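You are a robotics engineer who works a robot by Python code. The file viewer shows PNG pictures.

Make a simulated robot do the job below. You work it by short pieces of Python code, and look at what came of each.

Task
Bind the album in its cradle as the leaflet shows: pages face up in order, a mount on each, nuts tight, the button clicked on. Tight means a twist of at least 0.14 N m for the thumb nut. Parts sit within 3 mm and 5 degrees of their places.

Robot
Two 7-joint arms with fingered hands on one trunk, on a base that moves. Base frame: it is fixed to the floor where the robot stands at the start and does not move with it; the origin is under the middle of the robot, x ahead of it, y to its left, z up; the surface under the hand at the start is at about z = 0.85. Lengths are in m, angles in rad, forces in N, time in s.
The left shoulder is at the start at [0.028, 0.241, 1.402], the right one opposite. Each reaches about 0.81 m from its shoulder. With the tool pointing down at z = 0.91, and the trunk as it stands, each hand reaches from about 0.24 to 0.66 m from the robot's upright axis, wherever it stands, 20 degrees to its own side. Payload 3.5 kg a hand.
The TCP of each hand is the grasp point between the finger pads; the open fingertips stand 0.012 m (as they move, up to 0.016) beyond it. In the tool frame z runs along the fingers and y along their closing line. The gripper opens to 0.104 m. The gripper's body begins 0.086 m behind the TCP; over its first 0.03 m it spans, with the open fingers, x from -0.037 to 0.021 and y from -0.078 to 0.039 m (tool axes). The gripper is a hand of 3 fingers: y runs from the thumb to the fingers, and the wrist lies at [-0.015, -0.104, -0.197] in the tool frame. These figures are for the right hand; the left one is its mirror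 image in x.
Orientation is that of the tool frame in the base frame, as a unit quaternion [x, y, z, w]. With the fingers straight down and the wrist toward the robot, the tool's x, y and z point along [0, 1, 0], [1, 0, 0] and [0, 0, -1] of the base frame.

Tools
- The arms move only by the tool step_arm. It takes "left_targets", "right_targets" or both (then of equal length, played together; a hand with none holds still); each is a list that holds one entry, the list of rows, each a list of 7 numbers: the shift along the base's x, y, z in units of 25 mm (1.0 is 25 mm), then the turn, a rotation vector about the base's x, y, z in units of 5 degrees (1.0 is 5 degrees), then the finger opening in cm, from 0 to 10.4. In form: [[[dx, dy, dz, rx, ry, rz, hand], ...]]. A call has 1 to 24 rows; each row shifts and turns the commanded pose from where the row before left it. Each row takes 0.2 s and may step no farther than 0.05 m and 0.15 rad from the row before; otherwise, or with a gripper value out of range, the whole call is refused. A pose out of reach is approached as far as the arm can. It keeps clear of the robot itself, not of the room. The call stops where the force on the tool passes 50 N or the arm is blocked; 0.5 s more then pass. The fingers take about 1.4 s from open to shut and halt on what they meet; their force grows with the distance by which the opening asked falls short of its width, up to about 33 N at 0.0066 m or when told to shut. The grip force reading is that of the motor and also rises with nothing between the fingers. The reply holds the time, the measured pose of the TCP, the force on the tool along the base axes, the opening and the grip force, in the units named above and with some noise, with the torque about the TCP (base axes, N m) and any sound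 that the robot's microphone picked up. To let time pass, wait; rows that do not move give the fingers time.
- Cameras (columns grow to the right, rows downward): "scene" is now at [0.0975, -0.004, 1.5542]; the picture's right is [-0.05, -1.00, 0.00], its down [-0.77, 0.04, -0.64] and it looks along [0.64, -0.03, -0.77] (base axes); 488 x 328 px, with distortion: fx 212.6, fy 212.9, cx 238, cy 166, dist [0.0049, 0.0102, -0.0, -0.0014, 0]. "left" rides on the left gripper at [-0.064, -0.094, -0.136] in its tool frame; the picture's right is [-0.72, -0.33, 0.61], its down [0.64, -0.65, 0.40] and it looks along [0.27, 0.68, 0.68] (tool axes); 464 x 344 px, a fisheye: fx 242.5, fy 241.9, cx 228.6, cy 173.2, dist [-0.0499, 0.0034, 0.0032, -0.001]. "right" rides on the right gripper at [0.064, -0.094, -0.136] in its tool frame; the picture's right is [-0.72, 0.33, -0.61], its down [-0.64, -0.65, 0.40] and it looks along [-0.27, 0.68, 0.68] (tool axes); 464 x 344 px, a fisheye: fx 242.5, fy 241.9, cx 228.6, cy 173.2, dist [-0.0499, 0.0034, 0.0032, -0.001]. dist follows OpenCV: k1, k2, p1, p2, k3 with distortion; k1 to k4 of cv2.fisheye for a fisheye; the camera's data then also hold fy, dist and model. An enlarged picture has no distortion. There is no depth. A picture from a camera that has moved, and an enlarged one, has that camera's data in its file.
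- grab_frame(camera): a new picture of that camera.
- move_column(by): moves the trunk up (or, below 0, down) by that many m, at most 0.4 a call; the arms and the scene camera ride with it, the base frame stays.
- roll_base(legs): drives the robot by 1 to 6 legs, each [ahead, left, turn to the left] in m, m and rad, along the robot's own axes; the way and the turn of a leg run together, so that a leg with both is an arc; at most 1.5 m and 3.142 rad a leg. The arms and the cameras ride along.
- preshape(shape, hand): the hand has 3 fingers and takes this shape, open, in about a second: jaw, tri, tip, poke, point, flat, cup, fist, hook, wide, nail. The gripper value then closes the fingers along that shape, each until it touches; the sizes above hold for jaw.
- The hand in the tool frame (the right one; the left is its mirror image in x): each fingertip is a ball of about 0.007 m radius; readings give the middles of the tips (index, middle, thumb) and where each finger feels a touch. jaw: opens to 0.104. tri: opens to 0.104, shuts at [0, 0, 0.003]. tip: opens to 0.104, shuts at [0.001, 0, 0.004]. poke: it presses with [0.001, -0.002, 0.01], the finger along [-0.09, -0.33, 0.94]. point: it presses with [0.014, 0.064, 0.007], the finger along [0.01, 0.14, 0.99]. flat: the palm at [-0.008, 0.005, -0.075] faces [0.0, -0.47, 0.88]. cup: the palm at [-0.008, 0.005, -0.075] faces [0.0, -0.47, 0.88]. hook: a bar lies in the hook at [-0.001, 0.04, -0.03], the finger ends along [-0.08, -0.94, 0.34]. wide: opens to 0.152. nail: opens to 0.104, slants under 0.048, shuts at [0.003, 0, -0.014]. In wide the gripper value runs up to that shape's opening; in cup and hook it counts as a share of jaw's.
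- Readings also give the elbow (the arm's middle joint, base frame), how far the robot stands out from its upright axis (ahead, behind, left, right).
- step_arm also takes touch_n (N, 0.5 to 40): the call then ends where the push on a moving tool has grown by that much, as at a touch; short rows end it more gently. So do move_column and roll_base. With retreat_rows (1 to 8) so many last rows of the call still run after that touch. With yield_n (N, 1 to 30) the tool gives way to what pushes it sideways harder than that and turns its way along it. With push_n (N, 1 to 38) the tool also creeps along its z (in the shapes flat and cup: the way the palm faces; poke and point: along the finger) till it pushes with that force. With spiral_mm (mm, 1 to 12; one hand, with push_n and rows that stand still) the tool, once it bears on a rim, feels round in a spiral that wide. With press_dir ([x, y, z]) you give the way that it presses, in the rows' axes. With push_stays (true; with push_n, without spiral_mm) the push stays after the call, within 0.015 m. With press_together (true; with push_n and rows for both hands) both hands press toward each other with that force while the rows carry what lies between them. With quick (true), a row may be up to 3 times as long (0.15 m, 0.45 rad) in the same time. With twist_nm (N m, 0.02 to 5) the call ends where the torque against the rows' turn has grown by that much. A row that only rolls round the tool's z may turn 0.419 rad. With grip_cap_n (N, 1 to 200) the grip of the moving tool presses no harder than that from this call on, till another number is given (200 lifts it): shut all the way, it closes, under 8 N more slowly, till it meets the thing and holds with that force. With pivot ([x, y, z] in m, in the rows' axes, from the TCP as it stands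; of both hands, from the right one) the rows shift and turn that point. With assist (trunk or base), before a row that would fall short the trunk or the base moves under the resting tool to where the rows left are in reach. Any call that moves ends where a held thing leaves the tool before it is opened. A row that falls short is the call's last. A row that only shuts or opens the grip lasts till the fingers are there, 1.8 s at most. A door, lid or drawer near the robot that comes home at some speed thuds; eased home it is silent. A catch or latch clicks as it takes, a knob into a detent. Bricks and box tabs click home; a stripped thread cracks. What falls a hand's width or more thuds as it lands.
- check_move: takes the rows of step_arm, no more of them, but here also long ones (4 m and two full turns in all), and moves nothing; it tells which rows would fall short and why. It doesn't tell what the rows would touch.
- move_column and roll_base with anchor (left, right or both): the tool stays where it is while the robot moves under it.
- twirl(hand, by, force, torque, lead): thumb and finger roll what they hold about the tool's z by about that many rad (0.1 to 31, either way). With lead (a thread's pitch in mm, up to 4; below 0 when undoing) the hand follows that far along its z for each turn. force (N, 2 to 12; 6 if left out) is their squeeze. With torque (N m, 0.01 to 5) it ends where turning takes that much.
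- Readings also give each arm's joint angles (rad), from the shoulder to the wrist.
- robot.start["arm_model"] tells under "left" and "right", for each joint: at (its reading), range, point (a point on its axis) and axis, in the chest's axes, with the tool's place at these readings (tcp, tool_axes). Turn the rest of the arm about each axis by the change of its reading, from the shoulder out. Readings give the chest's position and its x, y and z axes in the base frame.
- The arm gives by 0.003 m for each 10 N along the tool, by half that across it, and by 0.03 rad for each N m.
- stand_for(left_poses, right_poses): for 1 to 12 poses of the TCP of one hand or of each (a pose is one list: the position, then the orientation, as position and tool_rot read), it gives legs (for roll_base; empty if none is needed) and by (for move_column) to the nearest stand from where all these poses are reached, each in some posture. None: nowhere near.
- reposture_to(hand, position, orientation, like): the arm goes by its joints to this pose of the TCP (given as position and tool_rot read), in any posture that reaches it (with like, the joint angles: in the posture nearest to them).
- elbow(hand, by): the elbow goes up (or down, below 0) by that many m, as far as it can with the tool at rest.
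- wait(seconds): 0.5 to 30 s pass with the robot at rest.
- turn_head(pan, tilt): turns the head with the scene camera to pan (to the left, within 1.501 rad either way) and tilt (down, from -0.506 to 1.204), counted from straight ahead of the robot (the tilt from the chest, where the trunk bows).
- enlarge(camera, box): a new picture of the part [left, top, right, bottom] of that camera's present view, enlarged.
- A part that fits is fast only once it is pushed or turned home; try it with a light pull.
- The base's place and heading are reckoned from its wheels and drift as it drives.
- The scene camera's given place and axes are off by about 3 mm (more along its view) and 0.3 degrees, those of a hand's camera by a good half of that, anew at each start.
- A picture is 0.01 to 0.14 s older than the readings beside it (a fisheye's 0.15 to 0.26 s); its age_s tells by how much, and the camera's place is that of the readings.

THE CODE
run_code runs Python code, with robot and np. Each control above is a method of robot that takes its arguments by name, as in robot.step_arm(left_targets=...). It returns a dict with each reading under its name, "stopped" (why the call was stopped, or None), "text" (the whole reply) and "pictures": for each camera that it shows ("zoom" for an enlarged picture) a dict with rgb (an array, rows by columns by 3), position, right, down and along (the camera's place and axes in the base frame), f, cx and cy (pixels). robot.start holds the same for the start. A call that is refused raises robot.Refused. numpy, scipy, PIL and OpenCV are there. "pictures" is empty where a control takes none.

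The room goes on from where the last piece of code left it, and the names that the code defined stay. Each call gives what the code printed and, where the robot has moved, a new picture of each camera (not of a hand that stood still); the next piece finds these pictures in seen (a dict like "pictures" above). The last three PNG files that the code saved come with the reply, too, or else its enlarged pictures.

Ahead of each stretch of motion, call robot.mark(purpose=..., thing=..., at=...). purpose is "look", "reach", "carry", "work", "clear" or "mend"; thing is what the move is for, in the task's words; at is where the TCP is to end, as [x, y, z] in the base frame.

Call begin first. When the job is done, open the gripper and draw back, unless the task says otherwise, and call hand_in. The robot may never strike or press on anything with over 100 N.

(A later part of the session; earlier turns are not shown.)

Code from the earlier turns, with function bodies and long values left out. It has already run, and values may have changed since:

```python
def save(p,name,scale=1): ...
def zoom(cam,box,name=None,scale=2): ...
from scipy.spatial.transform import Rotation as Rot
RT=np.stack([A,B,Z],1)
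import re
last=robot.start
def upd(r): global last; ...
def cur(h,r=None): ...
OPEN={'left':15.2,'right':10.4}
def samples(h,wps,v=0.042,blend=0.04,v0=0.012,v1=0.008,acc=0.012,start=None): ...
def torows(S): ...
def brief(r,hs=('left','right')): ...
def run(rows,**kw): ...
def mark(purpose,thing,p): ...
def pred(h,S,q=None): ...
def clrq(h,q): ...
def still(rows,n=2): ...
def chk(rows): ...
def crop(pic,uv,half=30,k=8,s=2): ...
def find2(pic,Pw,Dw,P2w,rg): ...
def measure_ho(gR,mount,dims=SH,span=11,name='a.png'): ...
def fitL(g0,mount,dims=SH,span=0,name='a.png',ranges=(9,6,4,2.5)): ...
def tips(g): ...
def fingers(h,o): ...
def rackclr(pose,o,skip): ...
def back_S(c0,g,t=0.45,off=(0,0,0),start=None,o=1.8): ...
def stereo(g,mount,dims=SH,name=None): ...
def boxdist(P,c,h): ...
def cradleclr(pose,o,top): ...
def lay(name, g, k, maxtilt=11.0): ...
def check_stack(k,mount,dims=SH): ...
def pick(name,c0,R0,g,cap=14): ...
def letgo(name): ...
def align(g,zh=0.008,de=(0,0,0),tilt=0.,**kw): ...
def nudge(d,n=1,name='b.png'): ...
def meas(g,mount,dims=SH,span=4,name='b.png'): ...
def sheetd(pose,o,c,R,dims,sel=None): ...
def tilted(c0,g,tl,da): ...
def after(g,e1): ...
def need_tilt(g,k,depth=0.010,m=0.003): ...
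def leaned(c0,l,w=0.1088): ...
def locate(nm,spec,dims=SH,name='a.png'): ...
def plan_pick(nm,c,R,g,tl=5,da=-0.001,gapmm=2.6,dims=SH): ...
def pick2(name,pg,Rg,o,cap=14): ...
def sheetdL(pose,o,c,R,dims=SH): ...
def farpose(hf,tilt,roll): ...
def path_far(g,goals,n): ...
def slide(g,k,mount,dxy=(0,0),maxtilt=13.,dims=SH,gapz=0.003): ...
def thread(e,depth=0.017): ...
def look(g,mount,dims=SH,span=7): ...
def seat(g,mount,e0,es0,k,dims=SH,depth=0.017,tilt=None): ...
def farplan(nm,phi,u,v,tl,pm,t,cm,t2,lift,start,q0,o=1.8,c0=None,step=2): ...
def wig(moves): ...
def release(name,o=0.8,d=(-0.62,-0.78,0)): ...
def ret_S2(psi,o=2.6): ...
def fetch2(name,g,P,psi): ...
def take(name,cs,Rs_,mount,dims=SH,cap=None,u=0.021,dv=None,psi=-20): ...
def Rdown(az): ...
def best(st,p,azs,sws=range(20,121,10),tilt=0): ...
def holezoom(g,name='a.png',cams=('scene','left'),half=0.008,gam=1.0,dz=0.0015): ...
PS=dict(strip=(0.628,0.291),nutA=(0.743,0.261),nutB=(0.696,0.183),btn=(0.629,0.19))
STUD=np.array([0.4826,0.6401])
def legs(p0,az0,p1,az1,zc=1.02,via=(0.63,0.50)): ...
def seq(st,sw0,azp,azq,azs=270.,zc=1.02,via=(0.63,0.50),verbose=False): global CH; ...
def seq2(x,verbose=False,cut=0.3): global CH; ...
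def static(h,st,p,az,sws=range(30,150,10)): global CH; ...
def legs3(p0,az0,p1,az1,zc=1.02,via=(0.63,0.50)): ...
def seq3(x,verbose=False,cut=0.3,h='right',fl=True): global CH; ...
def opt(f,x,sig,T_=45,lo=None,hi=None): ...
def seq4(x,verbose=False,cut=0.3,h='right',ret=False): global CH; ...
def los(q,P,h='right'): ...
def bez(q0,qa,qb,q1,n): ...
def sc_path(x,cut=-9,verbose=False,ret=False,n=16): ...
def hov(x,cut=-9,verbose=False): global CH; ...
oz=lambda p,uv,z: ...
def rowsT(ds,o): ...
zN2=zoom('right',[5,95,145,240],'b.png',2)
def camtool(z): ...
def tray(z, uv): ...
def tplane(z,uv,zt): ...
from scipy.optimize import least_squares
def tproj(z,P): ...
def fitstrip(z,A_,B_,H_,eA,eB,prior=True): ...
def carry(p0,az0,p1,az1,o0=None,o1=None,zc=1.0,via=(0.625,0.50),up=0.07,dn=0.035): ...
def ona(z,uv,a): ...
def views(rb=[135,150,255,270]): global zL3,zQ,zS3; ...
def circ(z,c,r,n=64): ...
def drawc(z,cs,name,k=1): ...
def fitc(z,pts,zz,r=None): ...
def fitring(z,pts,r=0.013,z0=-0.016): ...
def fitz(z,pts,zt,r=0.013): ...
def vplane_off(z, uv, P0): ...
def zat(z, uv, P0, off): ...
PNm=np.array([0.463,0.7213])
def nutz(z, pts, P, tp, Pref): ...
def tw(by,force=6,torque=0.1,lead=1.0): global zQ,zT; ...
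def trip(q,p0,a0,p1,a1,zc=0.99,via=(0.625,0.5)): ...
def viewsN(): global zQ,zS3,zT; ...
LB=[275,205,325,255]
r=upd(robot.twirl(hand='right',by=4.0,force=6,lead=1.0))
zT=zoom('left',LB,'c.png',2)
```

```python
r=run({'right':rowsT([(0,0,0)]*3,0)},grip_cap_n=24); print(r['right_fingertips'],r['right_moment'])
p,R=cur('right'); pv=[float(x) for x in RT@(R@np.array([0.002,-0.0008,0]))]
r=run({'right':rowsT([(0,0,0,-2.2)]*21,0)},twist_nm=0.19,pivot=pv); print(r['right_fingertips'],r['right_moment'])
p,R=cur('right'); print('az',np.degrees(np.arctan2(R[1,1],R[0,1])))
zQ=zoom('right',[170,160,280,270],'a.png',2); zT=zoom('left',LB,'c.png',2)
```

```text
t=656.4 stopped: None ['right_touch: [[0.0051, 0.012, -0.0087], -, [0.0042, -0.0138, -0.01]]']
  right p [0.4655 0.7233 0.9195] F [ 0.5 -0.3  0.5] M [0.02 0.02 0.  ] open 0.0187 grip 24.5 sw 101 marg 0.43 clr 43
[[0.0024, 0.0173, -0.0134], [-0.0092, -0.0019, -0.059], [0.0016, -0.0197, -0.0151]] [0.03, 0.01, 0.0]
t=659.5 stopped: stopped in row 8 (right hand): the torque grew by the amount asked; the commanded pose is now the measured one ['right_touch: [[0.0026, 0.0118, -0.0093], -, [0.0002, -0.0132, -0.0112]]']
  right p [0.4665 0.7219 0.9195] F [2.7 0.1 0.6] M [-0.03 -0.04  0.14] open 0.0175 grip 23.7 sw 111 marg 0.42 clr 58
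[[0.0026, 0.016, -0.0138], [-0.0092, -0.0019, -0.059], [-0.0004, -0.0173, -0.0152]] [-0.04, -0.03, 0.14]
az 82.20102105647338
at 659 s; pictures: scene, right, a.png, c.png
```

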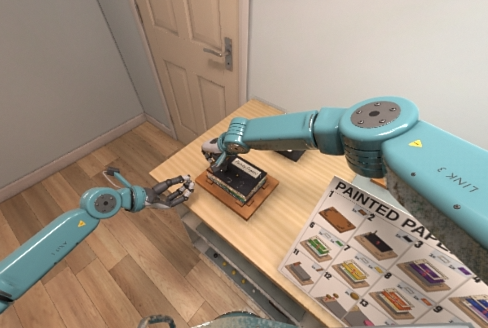

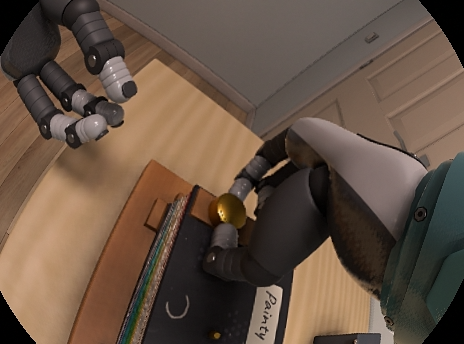

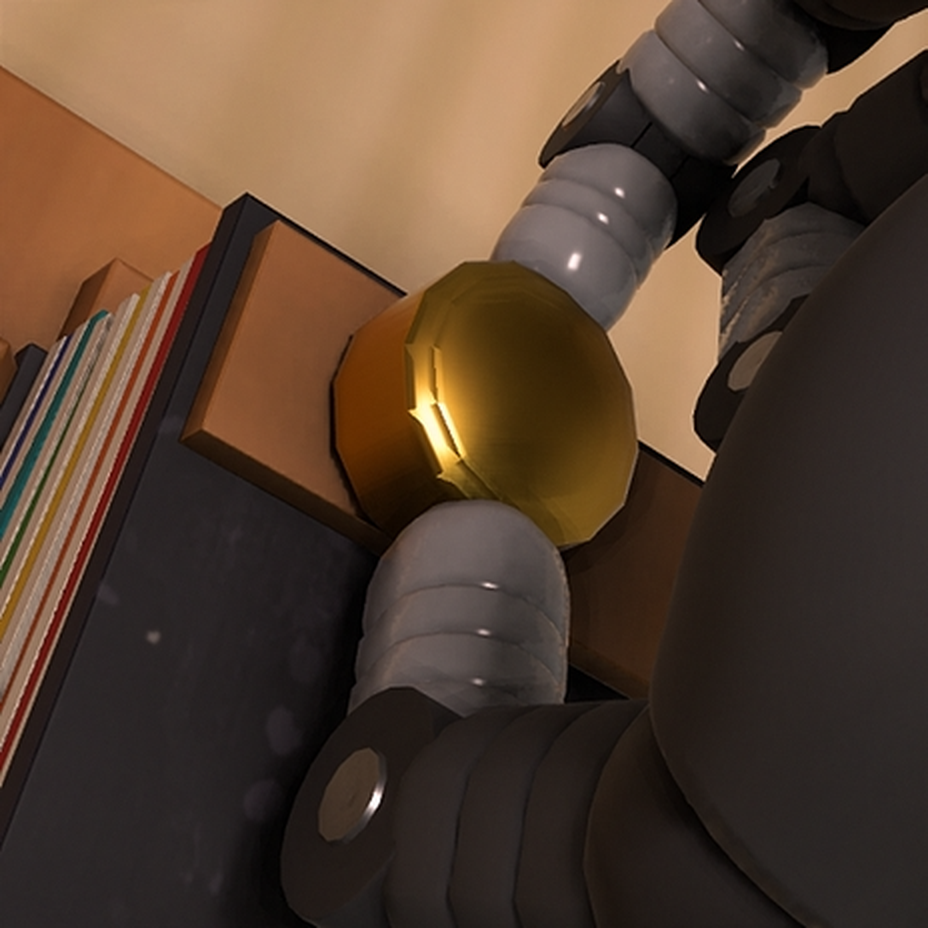

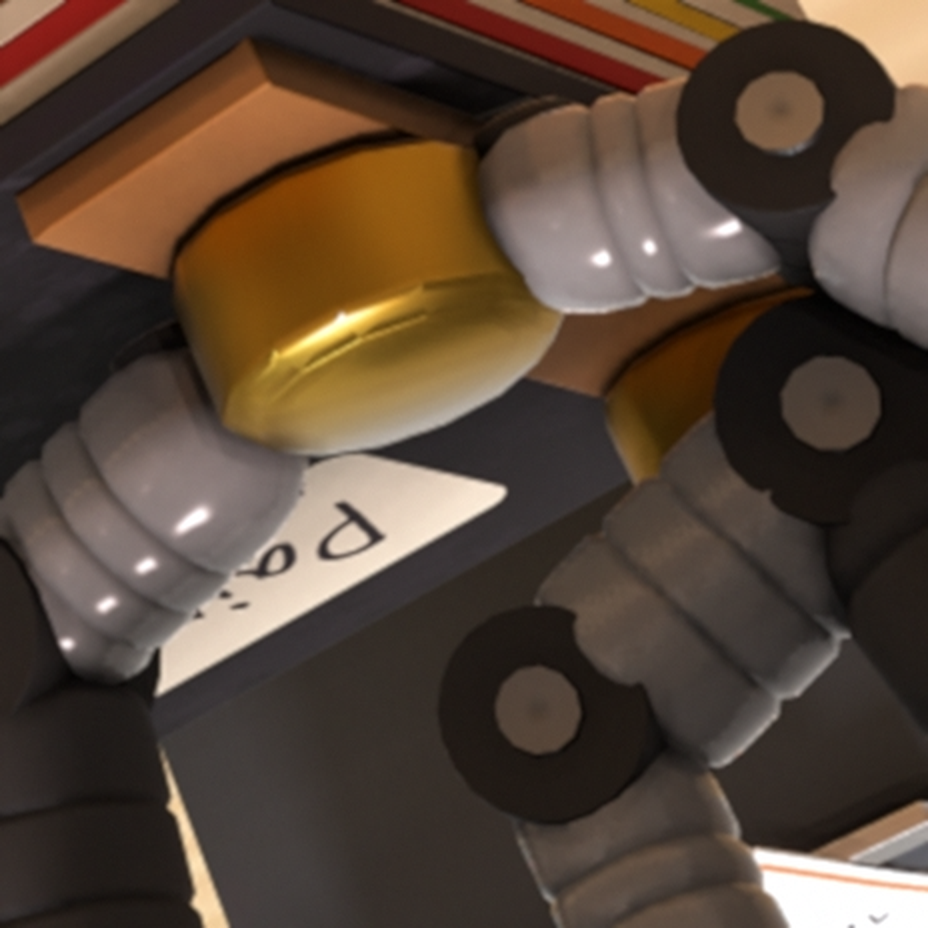

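```python
p,R=cur('right'); pv=[float(x) for x in RT@(R@np.array([0.001,-0.0008,0]))]
r=run({'right':rowsT([(0,0,0,-1.5)]*5+[(0,0,0,0)]*2,0)},twist_nm=0.11,pivot=pv); print(r['right_fingertips'],r['right_moment'])
r=upd(robot.wait(seconds=0.5)); brief(r,['right'])
p,R=cur('right'); print('az',np.degrees(np.arctan2(R[1,1],R[0,1])))
zT=zoom('left',LB,'c.png',2)
```

```text
t=662.5 stopped: None ['right_touch: [[0.0017, 0.011, -0.0107], -, [0.0017, -0.0131, -0.0102]]']
  right p [0.466  0.7214 0.9192] F [ 3.8 -1.   0.7] M [-0.07  0.07  0.26] open 0.0166 grip 23.7 sw 111 marg 0.41 clr 60
[[0.0034, 0.0148, -0.013], [-0.0092, -0.0019, -0.059], [0.0027, -0.0178, -0.0143]] [-0.04, 0.09, 0.26]
t=663.0 stopped: None ['right_touch: [[0.0055, 0.0112, -0.0088], -, [0.0029, -0.0128, -0.0099]]']
  right p [0.4665 0.7212 0.9192] F [ 4.1 -1.2  0.8] M [0.   0.02 0.17] open 0.0167 grip 23.7 sw 111 marg 0.41 clr 59
az 74.65784287518028
at 663 s; pictures: scene, right, c.png
```

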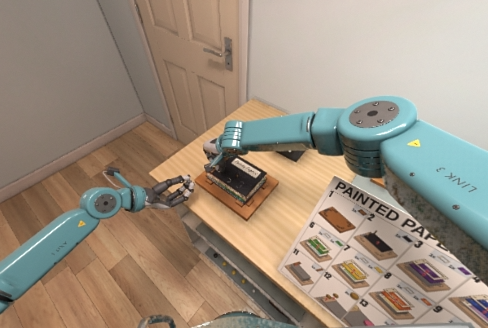

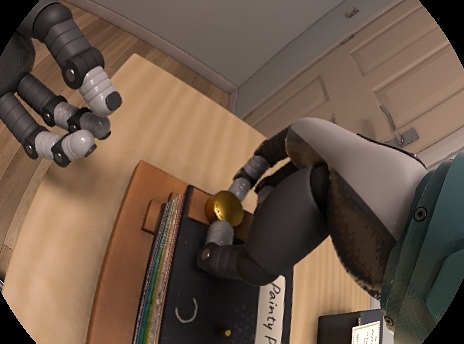

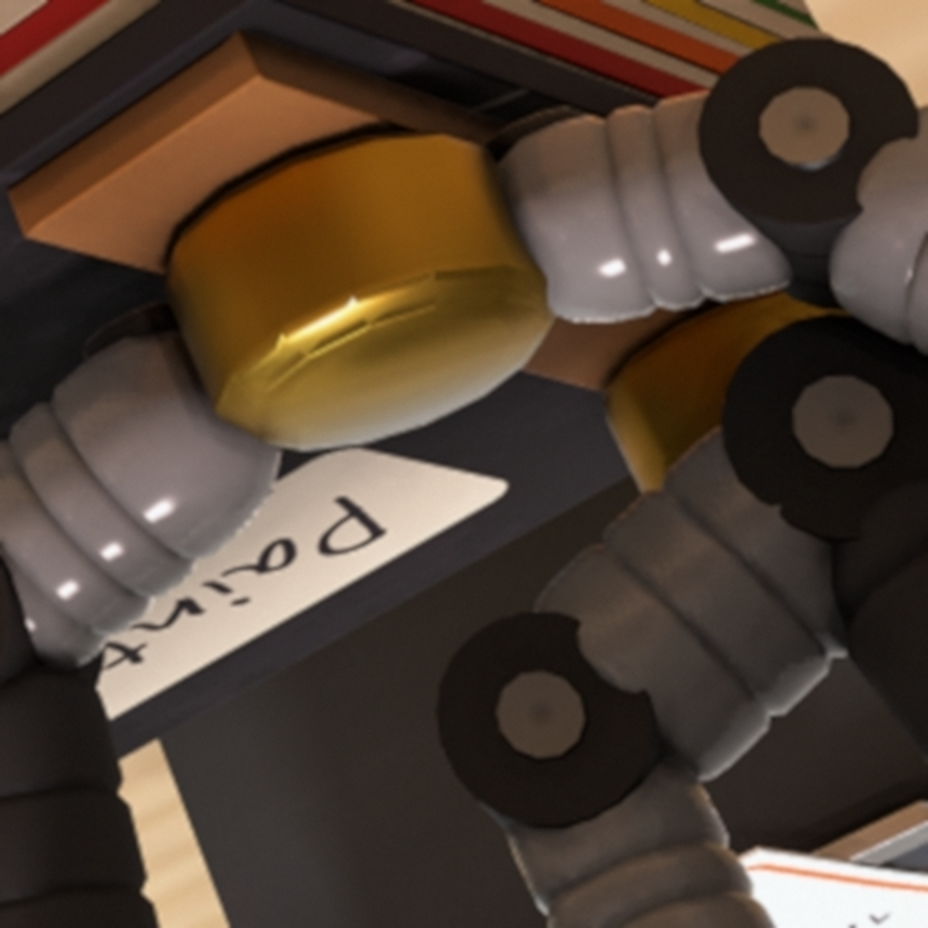

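```python
bt=[(745,254),(790,262),(835,285),(872,325),(885,365),(872,405),(840,426),(800,430),(750,418),(700,393),(665,355),(657,318),(670,282),(705,260)]
for zz in (0.867,0.869,0.871): print(zz,fitc(zN2,bt,zz))
bb=[(790,450),(745,443),(705,422),(668,385),(830,444)]
print(fitc(zN2,bb,0.861,0.018))
q0=np.array(last['right_joint angles']); p,R=cur('right'); out=[]
for pC in (120,135,150):
 for zc in (0.99,1.03):
  for va in (0.59,0.63,0.67):
    q3,i3=trip(q0,p,74.7,np.r_[PS['btn'],0.852],pC,zc,(va,0.5))
    for qC in (95,110,125):
        q4,i4=trip(q3,np.r_[PS['btn'],0.852],pC,np.r_[STUD,0.914],qC,zc,(va,0.5))
        out.append((min(i3[0]/0.3,i4[0]/0.3,i3[1]/40,i4[1]/40),pC,zc,va,qC,tuple(map(float,i3)),tuple(map(float,i4))))
out.sort(reverse=True)
for o in out[:10]: print(o)
```

```text
0.867 (array([0.628 , 0.1949, 0.0173]), np.float64(0.65))
0.869 (array([0.6295, 0.1954, 0.017 ]), np.float64(0.64))
0.871 (array([0.6309, 0.1958, 0.0167]), np.float64(0.63))
(array([0.6275, 0.1955, 0.013 ]), np.float64(0.21))
(1.025, 150, 1.03, 0.67, 95, (0.47, 66.0, 117.0, 1.13), (0.33, 41.0, 122.0, 1.34))
(1.0, 150, 0.99, 0.67, 95, (0.47, 64.0, 116.0, 1.13), (0.34, 40.0, 122.0, 1.34))
(np.float64(1.0), 135, 1.03, 0.67, 95, (0.41, 68.0, 120.0, 1.21), (0.3, 43.0, 124.0, 1.34))
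(np.float64(1.0), 135, 0.99, 0.67, 95, (0.43, 66.0, 119.0, 1.21), (0.3, 43.0, 124.0, 1.34))
(0.975, 135, 1.03, 0.59, 110, (0.35, 40.0, 124.0, 1.21), (0.45, 39.0, 113.0, 1.2))
(np.float64(0.9666666666666667), 150, 0.99, 0.63, 95, (0.46, 55.0, 118.0, 1.13), (0.29, 44.0, 125.0, 1.34))
(np.float64(0.9333333333333335), 150, 1.03, 0.63, 95, (0.47, 62.0, 119.0, 1.13), (0.28, 44.0, 125.0, 1.34))
(np.float64(0.9333333333333335), 120, 0.99, 0.63, 110, (0.28, 45.0, 124.0, 1.31), (0.42, 38.0, 112.0, 1.2))
(0.925, 150, 1.03, 0.59, 110, (0.46, 42.0, 121.0, 1.13), (0.52, 37.0, 111.0, 1.2))
(np.float64(0.9000000000000001), 120, 0.99, 0.67, 95, (0.31, 63.0, 123.0, 1.31), (0.27, 45.0, 126.0, 1.34))
at 663 s; pictures: none, as the robot has not moved
```

```python
mark('clear','thumb nut',(0.466,0.722,0.97))
r=run({'right':rowsT([(0,0,0)],3.4)})
p,R=cur('right'); AZP=135; PS['btn']=(0.6305,0.1945); tg=np.r_[PS['btn'],0.880]-Rdown(AZP)@np.array([0.0005,0.0025,0])
mark('reach','button',np.r_[tg[:2],0.852])
S=samples('right',carry(p,74.7,tg,AZP,3.7,4.4,zc=0.99,via=(0.66,0.5),up=0.06,dn=0.05),v=0.042,blend=[0.035,0.08,0.03]); Q=pred('right',S)
if min(clrq('right',q) for q in Q)>0.033 and chk({'right':torows(S)}):
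    r=run({'right':still(torows(S))}); print(r['right_joint angles'],r['right_fingertips'])
    zQ=zoom('right',[150,160,270,280],'a.png',2); zT=zoom('left',[265,190,335,260],'c.png',2); zS3=zoom('scene',[192,145,282,205],'b.png',2)
```

```text
t=665.1 stopped: None []
  right p [0.4666 0.7211 0.9191] F [ 1.2  0.5 -0.2] M [-0.02 -0.04 -0.01] open 0.035 grip 0.0 sw 111 marg 0.42 clr 59
right rows 20 sw [111, 112, 113, 108, 101, 99, 101, 105, 111, 116] 117 marg 0.43 clr 66 end [ 1.08  1.3  -1.72  1.29  2.38 -1.06 -2.07] err 0.0000
['every row is in reach']
t=669.6 stopped: None []
  right p [0.6302 0.195  0.8803] F [0.4 0.5 0.7] M [ 0.04 -0.01 -0.02] open 0.0424 grip 0.0 sw 116 marg 0.48 clr 77
[1.044, 1.309, -1.688, 1.3, 2.382, -1.056, -2.066] [[0.0006, 0.0284, -0.0131], [-0.0091, -0.0042, -0.0479], [0.0005, -0.0296, -0.0149]]
at 670 s; pictures: scene, right, a.png, c.png, b.png
```

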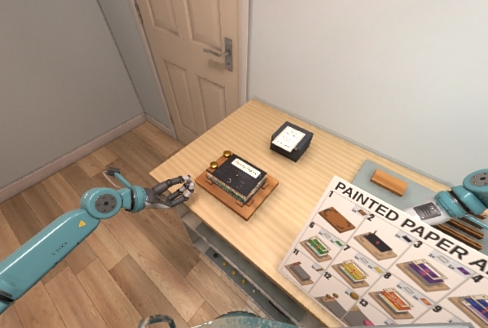

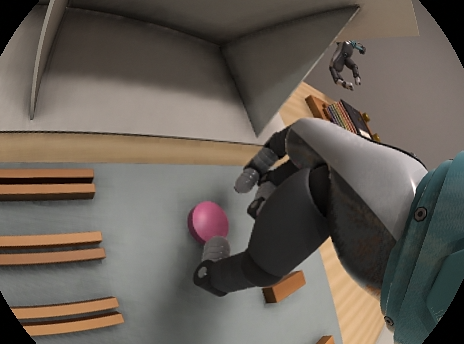

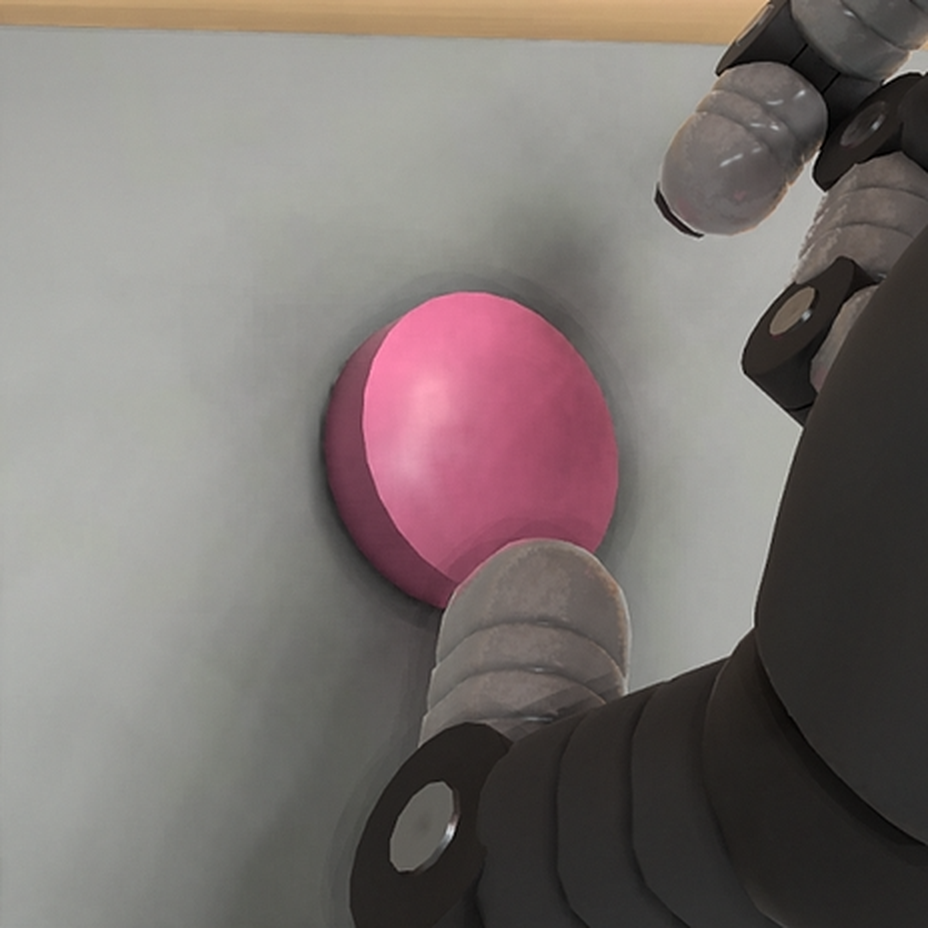

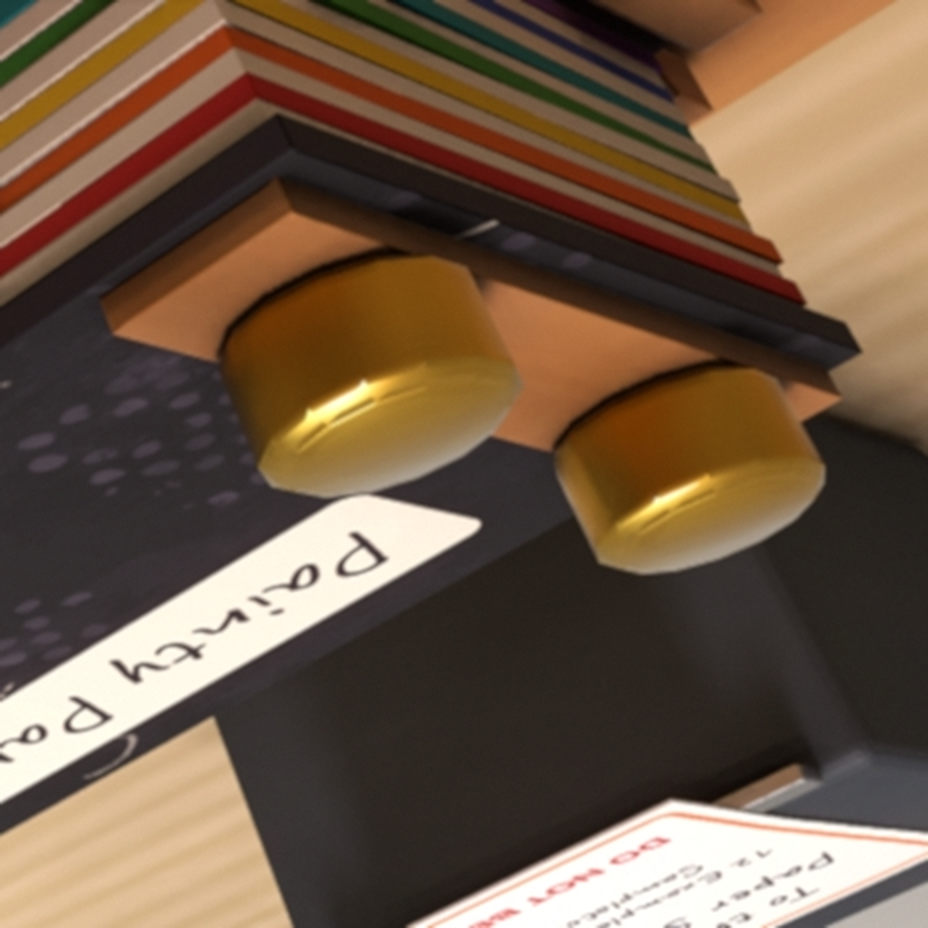

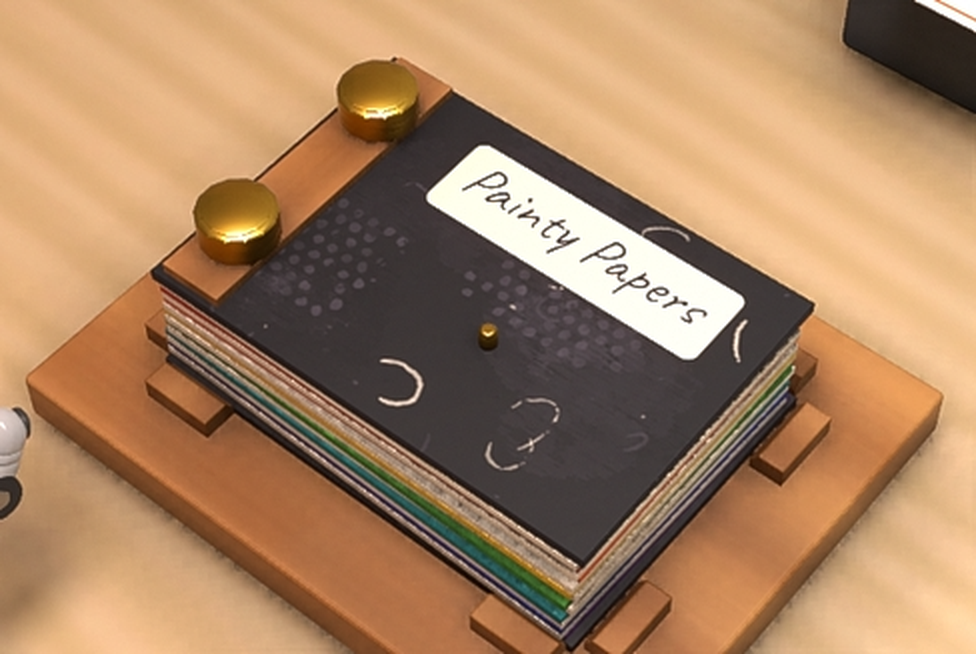

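```python
top=[(470,292),(515,303),(560,335),(597,385),(616,440),(615,500),(597,550),(457,584),(410,541),(378,492),(363,430),(370,370),(395,323),(430,298)]
bot=[(335,385),(326,440),(334,495),(365,553),(405,591)]
p,R=cur('right')
for zz in (0.866,0.868,0.870): print(zz,fitz(zQ,top,p[2]-zz,None))
for zz in (0.860,0.861,0.862): print(zz,fitz(zQ,bot,p[2]-zz,0.017))
print('stud',oz(zS3,(488,329),0.926), 'nuts',oz(zS3,(237,205),0.935),oz(zS3,(378,86),0.935))
```

```text
0.866 (array([-1.6,  4.4, 17.3]), np.float64(0.34))
0.868 (array([-0.7,  3.1, 17. ]), np.float64(0.33))
0.87 (array([ 0.1,  1.8, 16.8]), np.float64(0.33))
0.86 (array([-0.8,  3.2, 13. ]), np.float64(0.07))
0.861 (array([-0.4,  2.7, 13. ]), np.float64(0.06))
0.862 (array([-0.1,  2.1, 13. ]), np.float64(0.05))
stud [0.4818 0.6422 0.926 ] nuts [0.4633 0.7261 0.935 ] [0.5273 0.7266 0.935 ]
at 670 s; pictures: none, as the robot has not moved
```

```python
d=R@np.array([-1.0,0,0]); dz=(0.8540-p[2])*1000
r=run({'right':rowsT([(d[0]/2,d[1]/2,dz*0.25),(d[0]/2,d[1]/2,dz*0.35),(0,0,dz*0.25),(0,0,dz*0.11),(0,0,dz*0.04),(0,0,0),(0,0,0)],4.4)})
zQ=zoom('right',[170,160,280,270],'a.png',2)
```

```text
t=671.1 stopped: None []
  right p [0.6325 0.1953 0.8531] F [ 0.2  0.2 -0.3] M [-0.02 -0.01  0.04] open 0.0424 grip 0.1 sw 118 marg 0.45 clr 66
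at 671 s; pictures: scene, right, a.png
```

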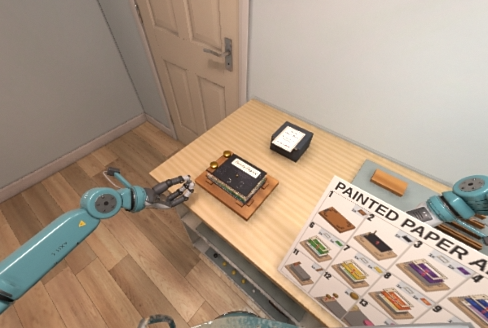

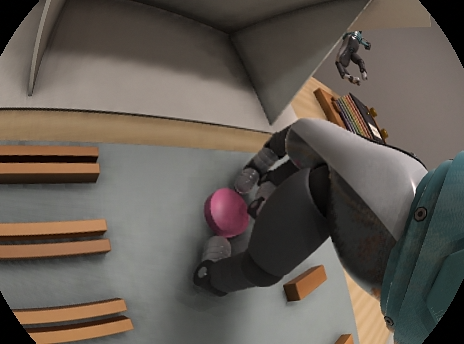

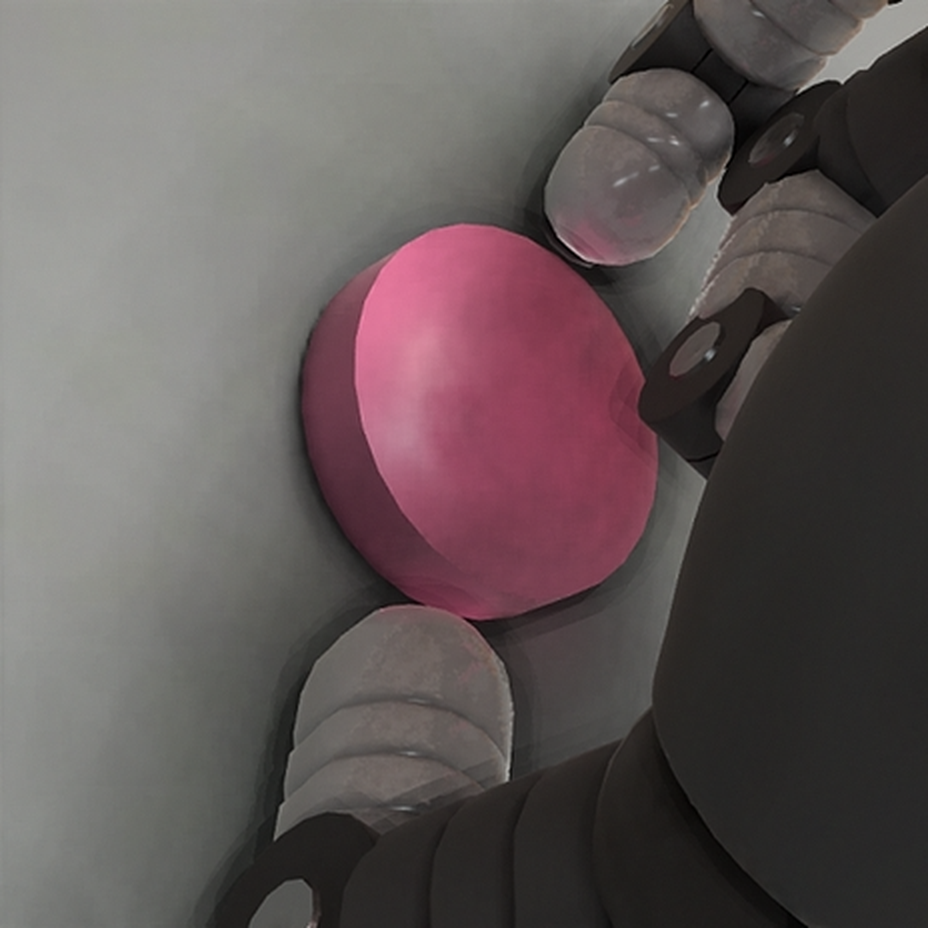

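```python
top=[(463,224),(510,230),(560,258),(610,308),(657,445),(653,510),(630,558),(598,587),(442,553),(400,505),(370,445),(355,375),(360,310),(385,262),(420,235)]
f=fitring(zQ,top,r=0.017); print(f)
assert abs(f[0][0]-0.5)<1.5
r=run({'right':rowsT([(0,0,0)]*3,0)},grip_cap_n=10); print(r['right_fingertips'])
zP=zoom('right',[170,160,280,270],'b.png',2)
mark('carry','button',(0.483,0.640,0.914))
r=run({'right':rowsT([(0,0,4),(0,0,8),(0,0,8),(0,0,5),(0,0,0),(0,0,0)],0)}); print(r['right_fingertips'])
zQ=zoom('right',[170,160,280,270],'a.png',2)
```

```text
(array([  1.5,   2.4, -14.7]), np.float64(0.25))
t=672.7 stopped: None ['right_touch: [[0.0029, 0.0162, -0.0117], -, [0.0034, -0.0184, -0.0112]]']
  right p [0.6327 0.1953 0.8534] F [-0.1 -0.1  0.6] M [-0.04  0.02 -0.02] open 0.028 grip 10.1 sw 118 marg 0.45 clr 66
[[0.0023, 0.0197, -0.0137], [-0.0075, -0.0043, -0.0534], [0.0013, -0.0232, -0.0154]]
t=674.0 stopped: None ['right_touch: [[0.0022, 0.016, -0.012], -, [0.0036, -0.0188, -0.01]]']
  right p [0.6322 0.1949 0.8796] F [-0.2  0.5 -0.6] M [ 0.01  0.03 -0.03] open 0.0274 grip 9.9 sw 116 marg 0.49 clr 76
[[0.0023, 0.0197, -0.0137], [-0.0082, -0.0026, -0.0582], [0.0013, -0.0232, -0.0154]]
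at 674 s; pictures: scene, right, b.png, a.png
```

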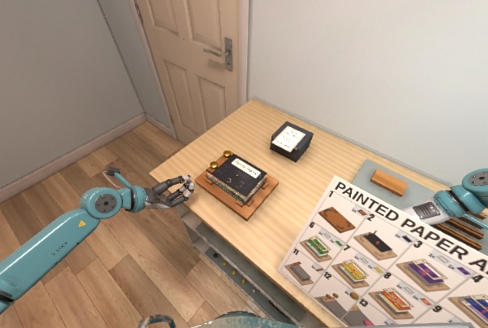

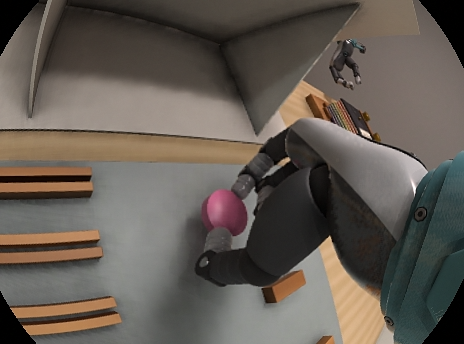

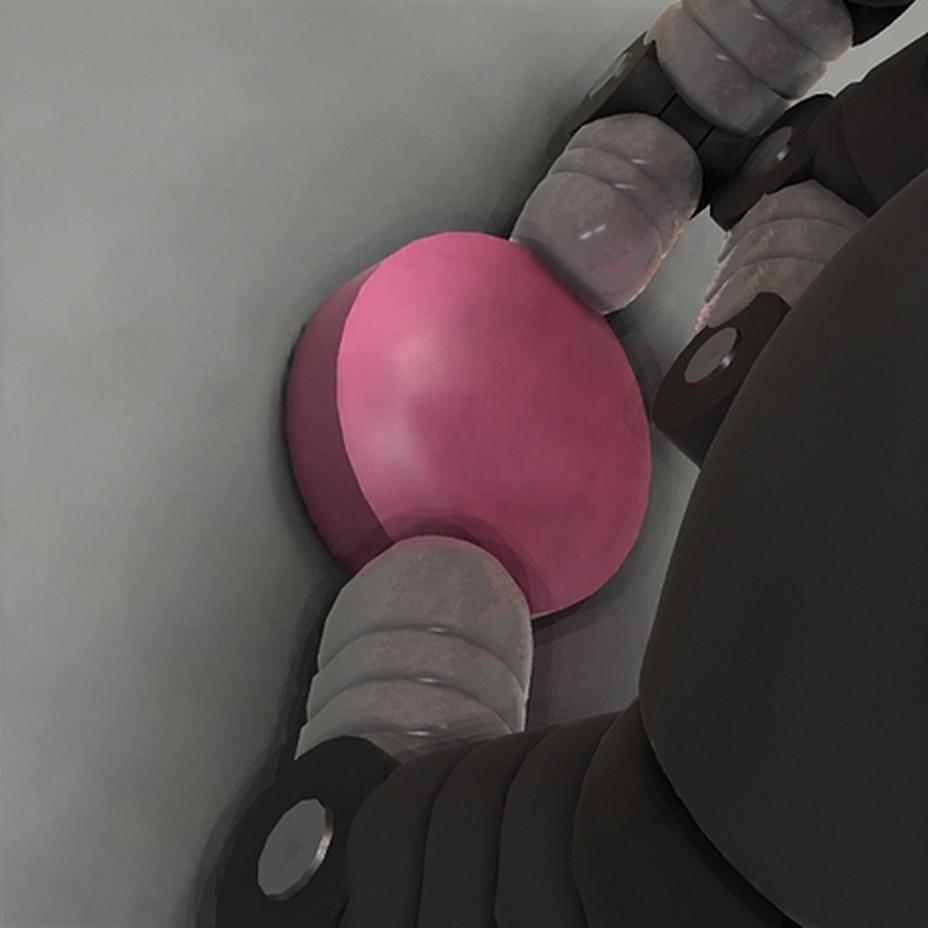

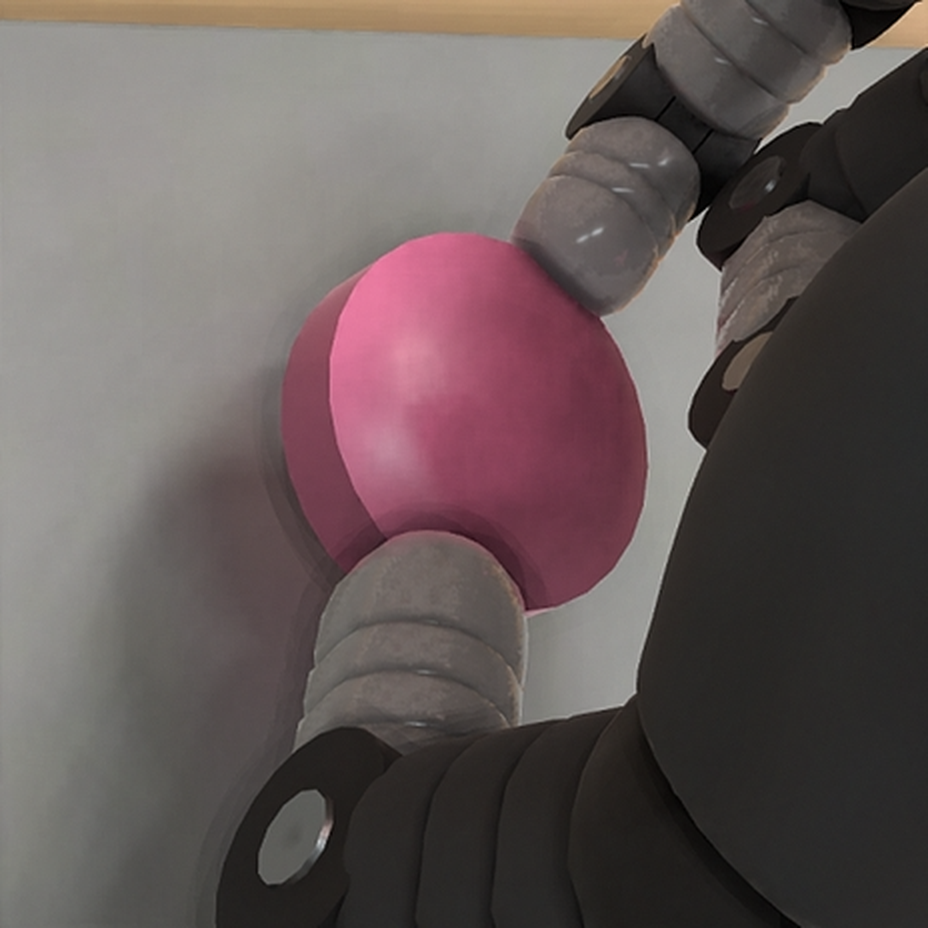

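```python
def fitdisc(z,pts,r=0.017,x0=(0.002,0.002,-0.0147)):
    def res(x):
        n=Rot.from_rotvec([x[3],x[4],0]).as_matrix()[:,2]; o=[]
        for u in pts:
            c,d=tray(z,u); P=c+d*((x[:3]-c)@n)/(d@n); o.append(np.linalg.norm(P-x[:3])-r)
        return np.r_[np.array(o)/0.00015,(x[2]-x0[2])/0.0007]
    s=least_squares(res,[*x0,0,0],x_scale=[1e-3]*3+[1e-2]*2); print('c',np.round(s.x[:3]*1000,1),'tilt',np.round(np.degrees(s.x[3:]),1),np.round(np.abs(s.fun).max(),1)); return s.x
topQ=[(445,233),(490,237),(606,322),(635,395),(647,465),(637,530),(605,578),(560,603),(385,535),(350,480),(331,410),(332,340),(354,285),(400,245)]
xb=fitdisc(zQ,topQ)
topP=[(457,232),(500,238),(610,322),(640,395),(652,470),(640,540),(608,583),(560,608),(392,535),(357,480),(338,410),(340,340),(360,288),(405,248)]
fitdisc(zP,topP)
p,R=cur('right'); AZQ=98; ST=np.array([0.4832,0.6412]); tg=np.r_[ST,0.936]-Rdown(AZQ)@np.r_[xb[:2],0]; print(tg)
S=samples('right',carry(p,AZP,tg,AZQ,zc=0.99,via=(0.66,0.5),up=0.06,dn=0.035),v=0.04,v1=0.005,blend=[0.04,0.08,0.025]); Q=pred('right',S)
if min(clrq('right',q) for q in Q)>0.035 and chk({'right':torows(S)}):
    r=run({'right':still(torows(S))}); print(r['right_joint angles'],r['right_fingertips'])
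    zQ=zoom('right',[170,160,280,270],'a.png',2); zT=zoom('left',[215,205,295,285],'c.png',2); zS4=zoom('scene',[205,150,265,190],'b.png',2)
```

```text
c [  2.6   0.5 -14.4] tilt [-1.4 -2.2] 2.2
c [  2.3   0.4 -15. ] tilt [-1.3 -1.5] 2.1
[0.4859 0.6411 0.936 ]
right rows 19 sw [115, 109, 103, 98, 96, 95, 98, 105, 108, 109] 109 marg 0.51 clr 44 end [ 1.49  0.34 -2.    1.36  1.41 -0.44  0.19] err 0.0000
['every row is in reach']
t=678.3 stopped: None ['right_touch: [[0.0033, 0.0159, -0.0105], -, [0.0027, -0.0176, -0.0093]]']
  right p [0.4843 0.6418 0.9353] F [-0.7  0.1 -0.6] M [-0.01 -0.    0.03] open 0.0269 grip 10.0 sw 115 marg 0.46 clr 50
[1.555, 0.314, -2.103, 1.354, 1.489, -0.372, 0.199] [[0.0022, 0.0198, -0.0129], [-0.0082, -0.0026, -0.0582], [0.0013, -0.0232, -0.0154]]
at 678 s; pictures: scene, right, a.png, c.png, b.png
```

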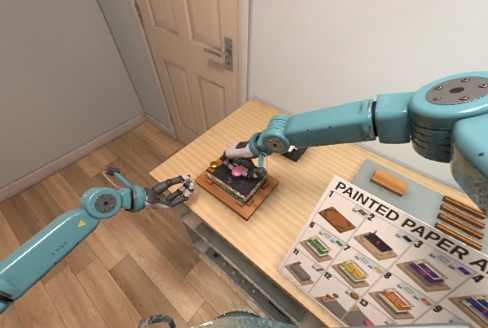

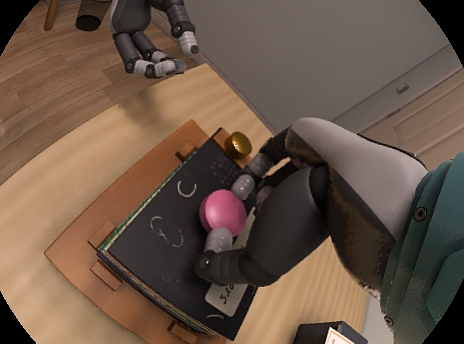

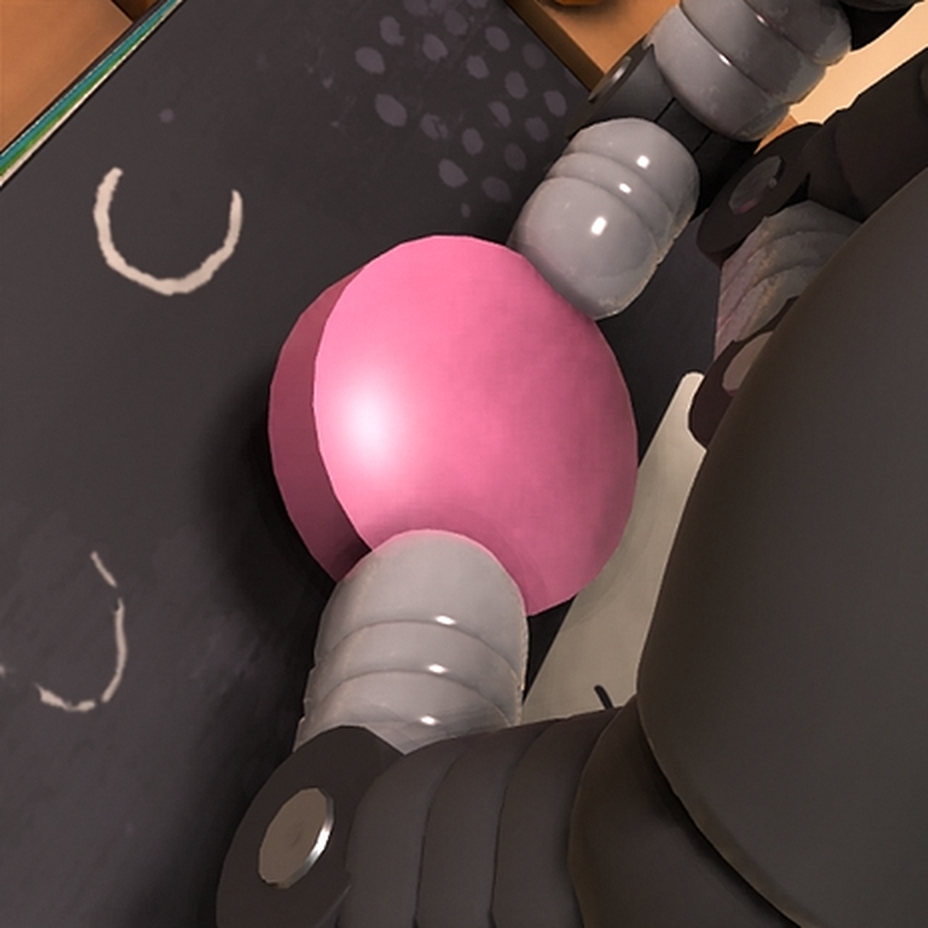

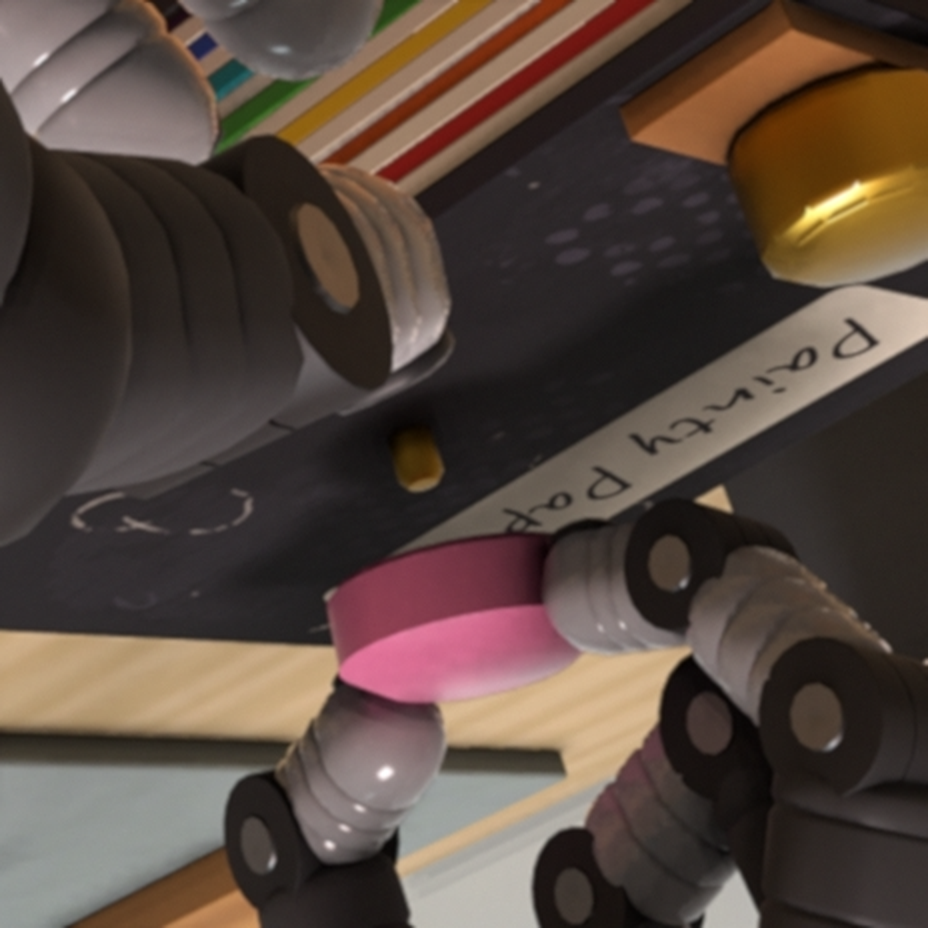

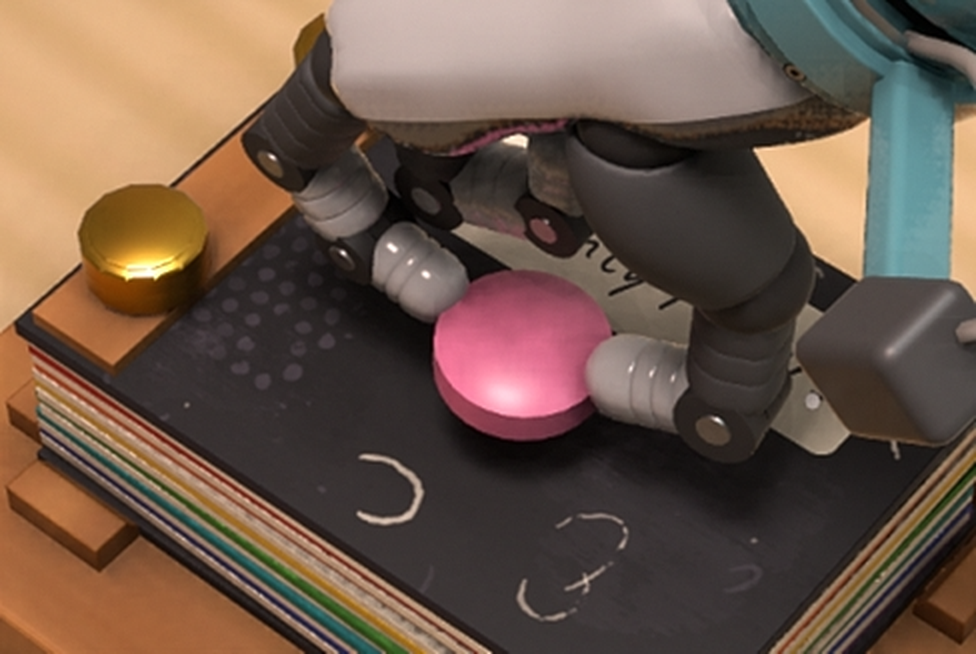

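```python
P0=np.r_[0.4825,0.640,0.93]
print('L stud',vplane_off(zT,(423,480),P0),vplane_off(zT,(412,437),P0),'btn left',vplane_off(zT,(329,600),P0),vplane_off(zT,(340,676),P0))
print('S stud earlier',vplane_off(zS3,(488,329),P0),vplane_off(zS3,(488,343),P0),'C',vplane_off(zS3,(381,361),P0),'C now',vplane_off(zS4,(360,457),P0),'btn',vplane_off(zS4,(433,347),P0),vplane_off(zS4,(434,370),P0),vplane_off(zS4,(613,335),P0))
topQ=[(445,236),(490,241),(598,324),(625,385),(638,460),(628,530),(596,582),(550,609),(371,548),(335,485),(315,410),(319,340),(345,282),(390,248)]
xb=fitdisc(zQ,topQ)
p,R=cur('right'); print('btn centre',p+R@xb[:3])
# stud from cover marks seen by the right camera
mS=np.array([oz(zS3,u,0.92) for u in [(381,361),(382,401),(512,407),(487,447)]]); print(mS)
mR=np.array([oz(zQ,u,0.92) for u in [(236,191),(118,171)]]); print(mR, 'stud by marks',oz(zS3,(488,329),0.926)[:2]+(mR-mS[:2]).mean(0)[:2])
```

```text
L stud (0.31, array([-0.6, -0.8])) (0.1, array([-0.6, -0.8])) btn left (16.02, array([-0.64, -0.77])) (17.09, array([-0.64, -0.77]))
S stud earlier (-2.17, array([ 0.65, -0.76])) (-2.19, array([ 0.65, -0.76])) C (-34.07, array([ 0.71, -0.7 ])) C now (-33.91, array([ 0.71, -0.71])) btn (-18.67, array([ 0.68, -0.73])) (-18.64, array([ 0.68, -0.73])) (15.64, array([ 0.62, -0.79]))
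c [  3.5  -0.7 -14.4] tilt [-3.  -2.4] 1.7
btn centre [0.481  0.6406 0.9497]
[[0.4559 0.6615 0.92  ]
 [0.4454 0.6517 0.92  ]
 [0.4681 0.6215 0.92  ]
 [0.4529 0.618  0.92  ]]
[[0.4559 0.6623 0.92  ]
 [0.4457 0.6533 0.92  ]] stud by marks [0.4819 0.6434]
at 678 s; pictures: none, as the robot has not moved
```

```python
mark('carry','button',(0.4835,0.6415,0.916))
r=run({'right':rowsT([(-0.5,-0.2,-4),(-0.3,-0.1,-4.5),(0,0,-4),(0,0,-2.5),(0,0,-1.5),(0,0,-1.2),(0,0,-1),(0,0,-1),(0,0,-1),(0,0,-1),(0,0,0)],0)},touch_n=3)
def viewsB():
    global zQ,zT,zS4
    zQ=zoom('right',[170,160,280,270],'a.png',2); zT=zoom('left',[230,220,280,270],'c.png',2); zS4=zoom('scene',[205,150,265,190],'b.png',2)
viewsB()
```

```text
t=680.5 stopped: stopped in row 8 (right hand): the force on the tool changed by as much as was asked; the commanded pose now lies on the row's line, as far along as the tool got ['right_touch: [[0.0033, 0.0163, -0.01], -, [0.0026, -0.0187, -0.0088]]']
  right p [0.4853 0.6418 0.9192] F [ 0.6 -0.2  0.9] M [-0.03  0.02  0.  ] open 0.0271 grip 9.8 sw 116 marg 0.43 clr 40
at 680 s; pictures: scene, right, a.png, c.png, b.png
```

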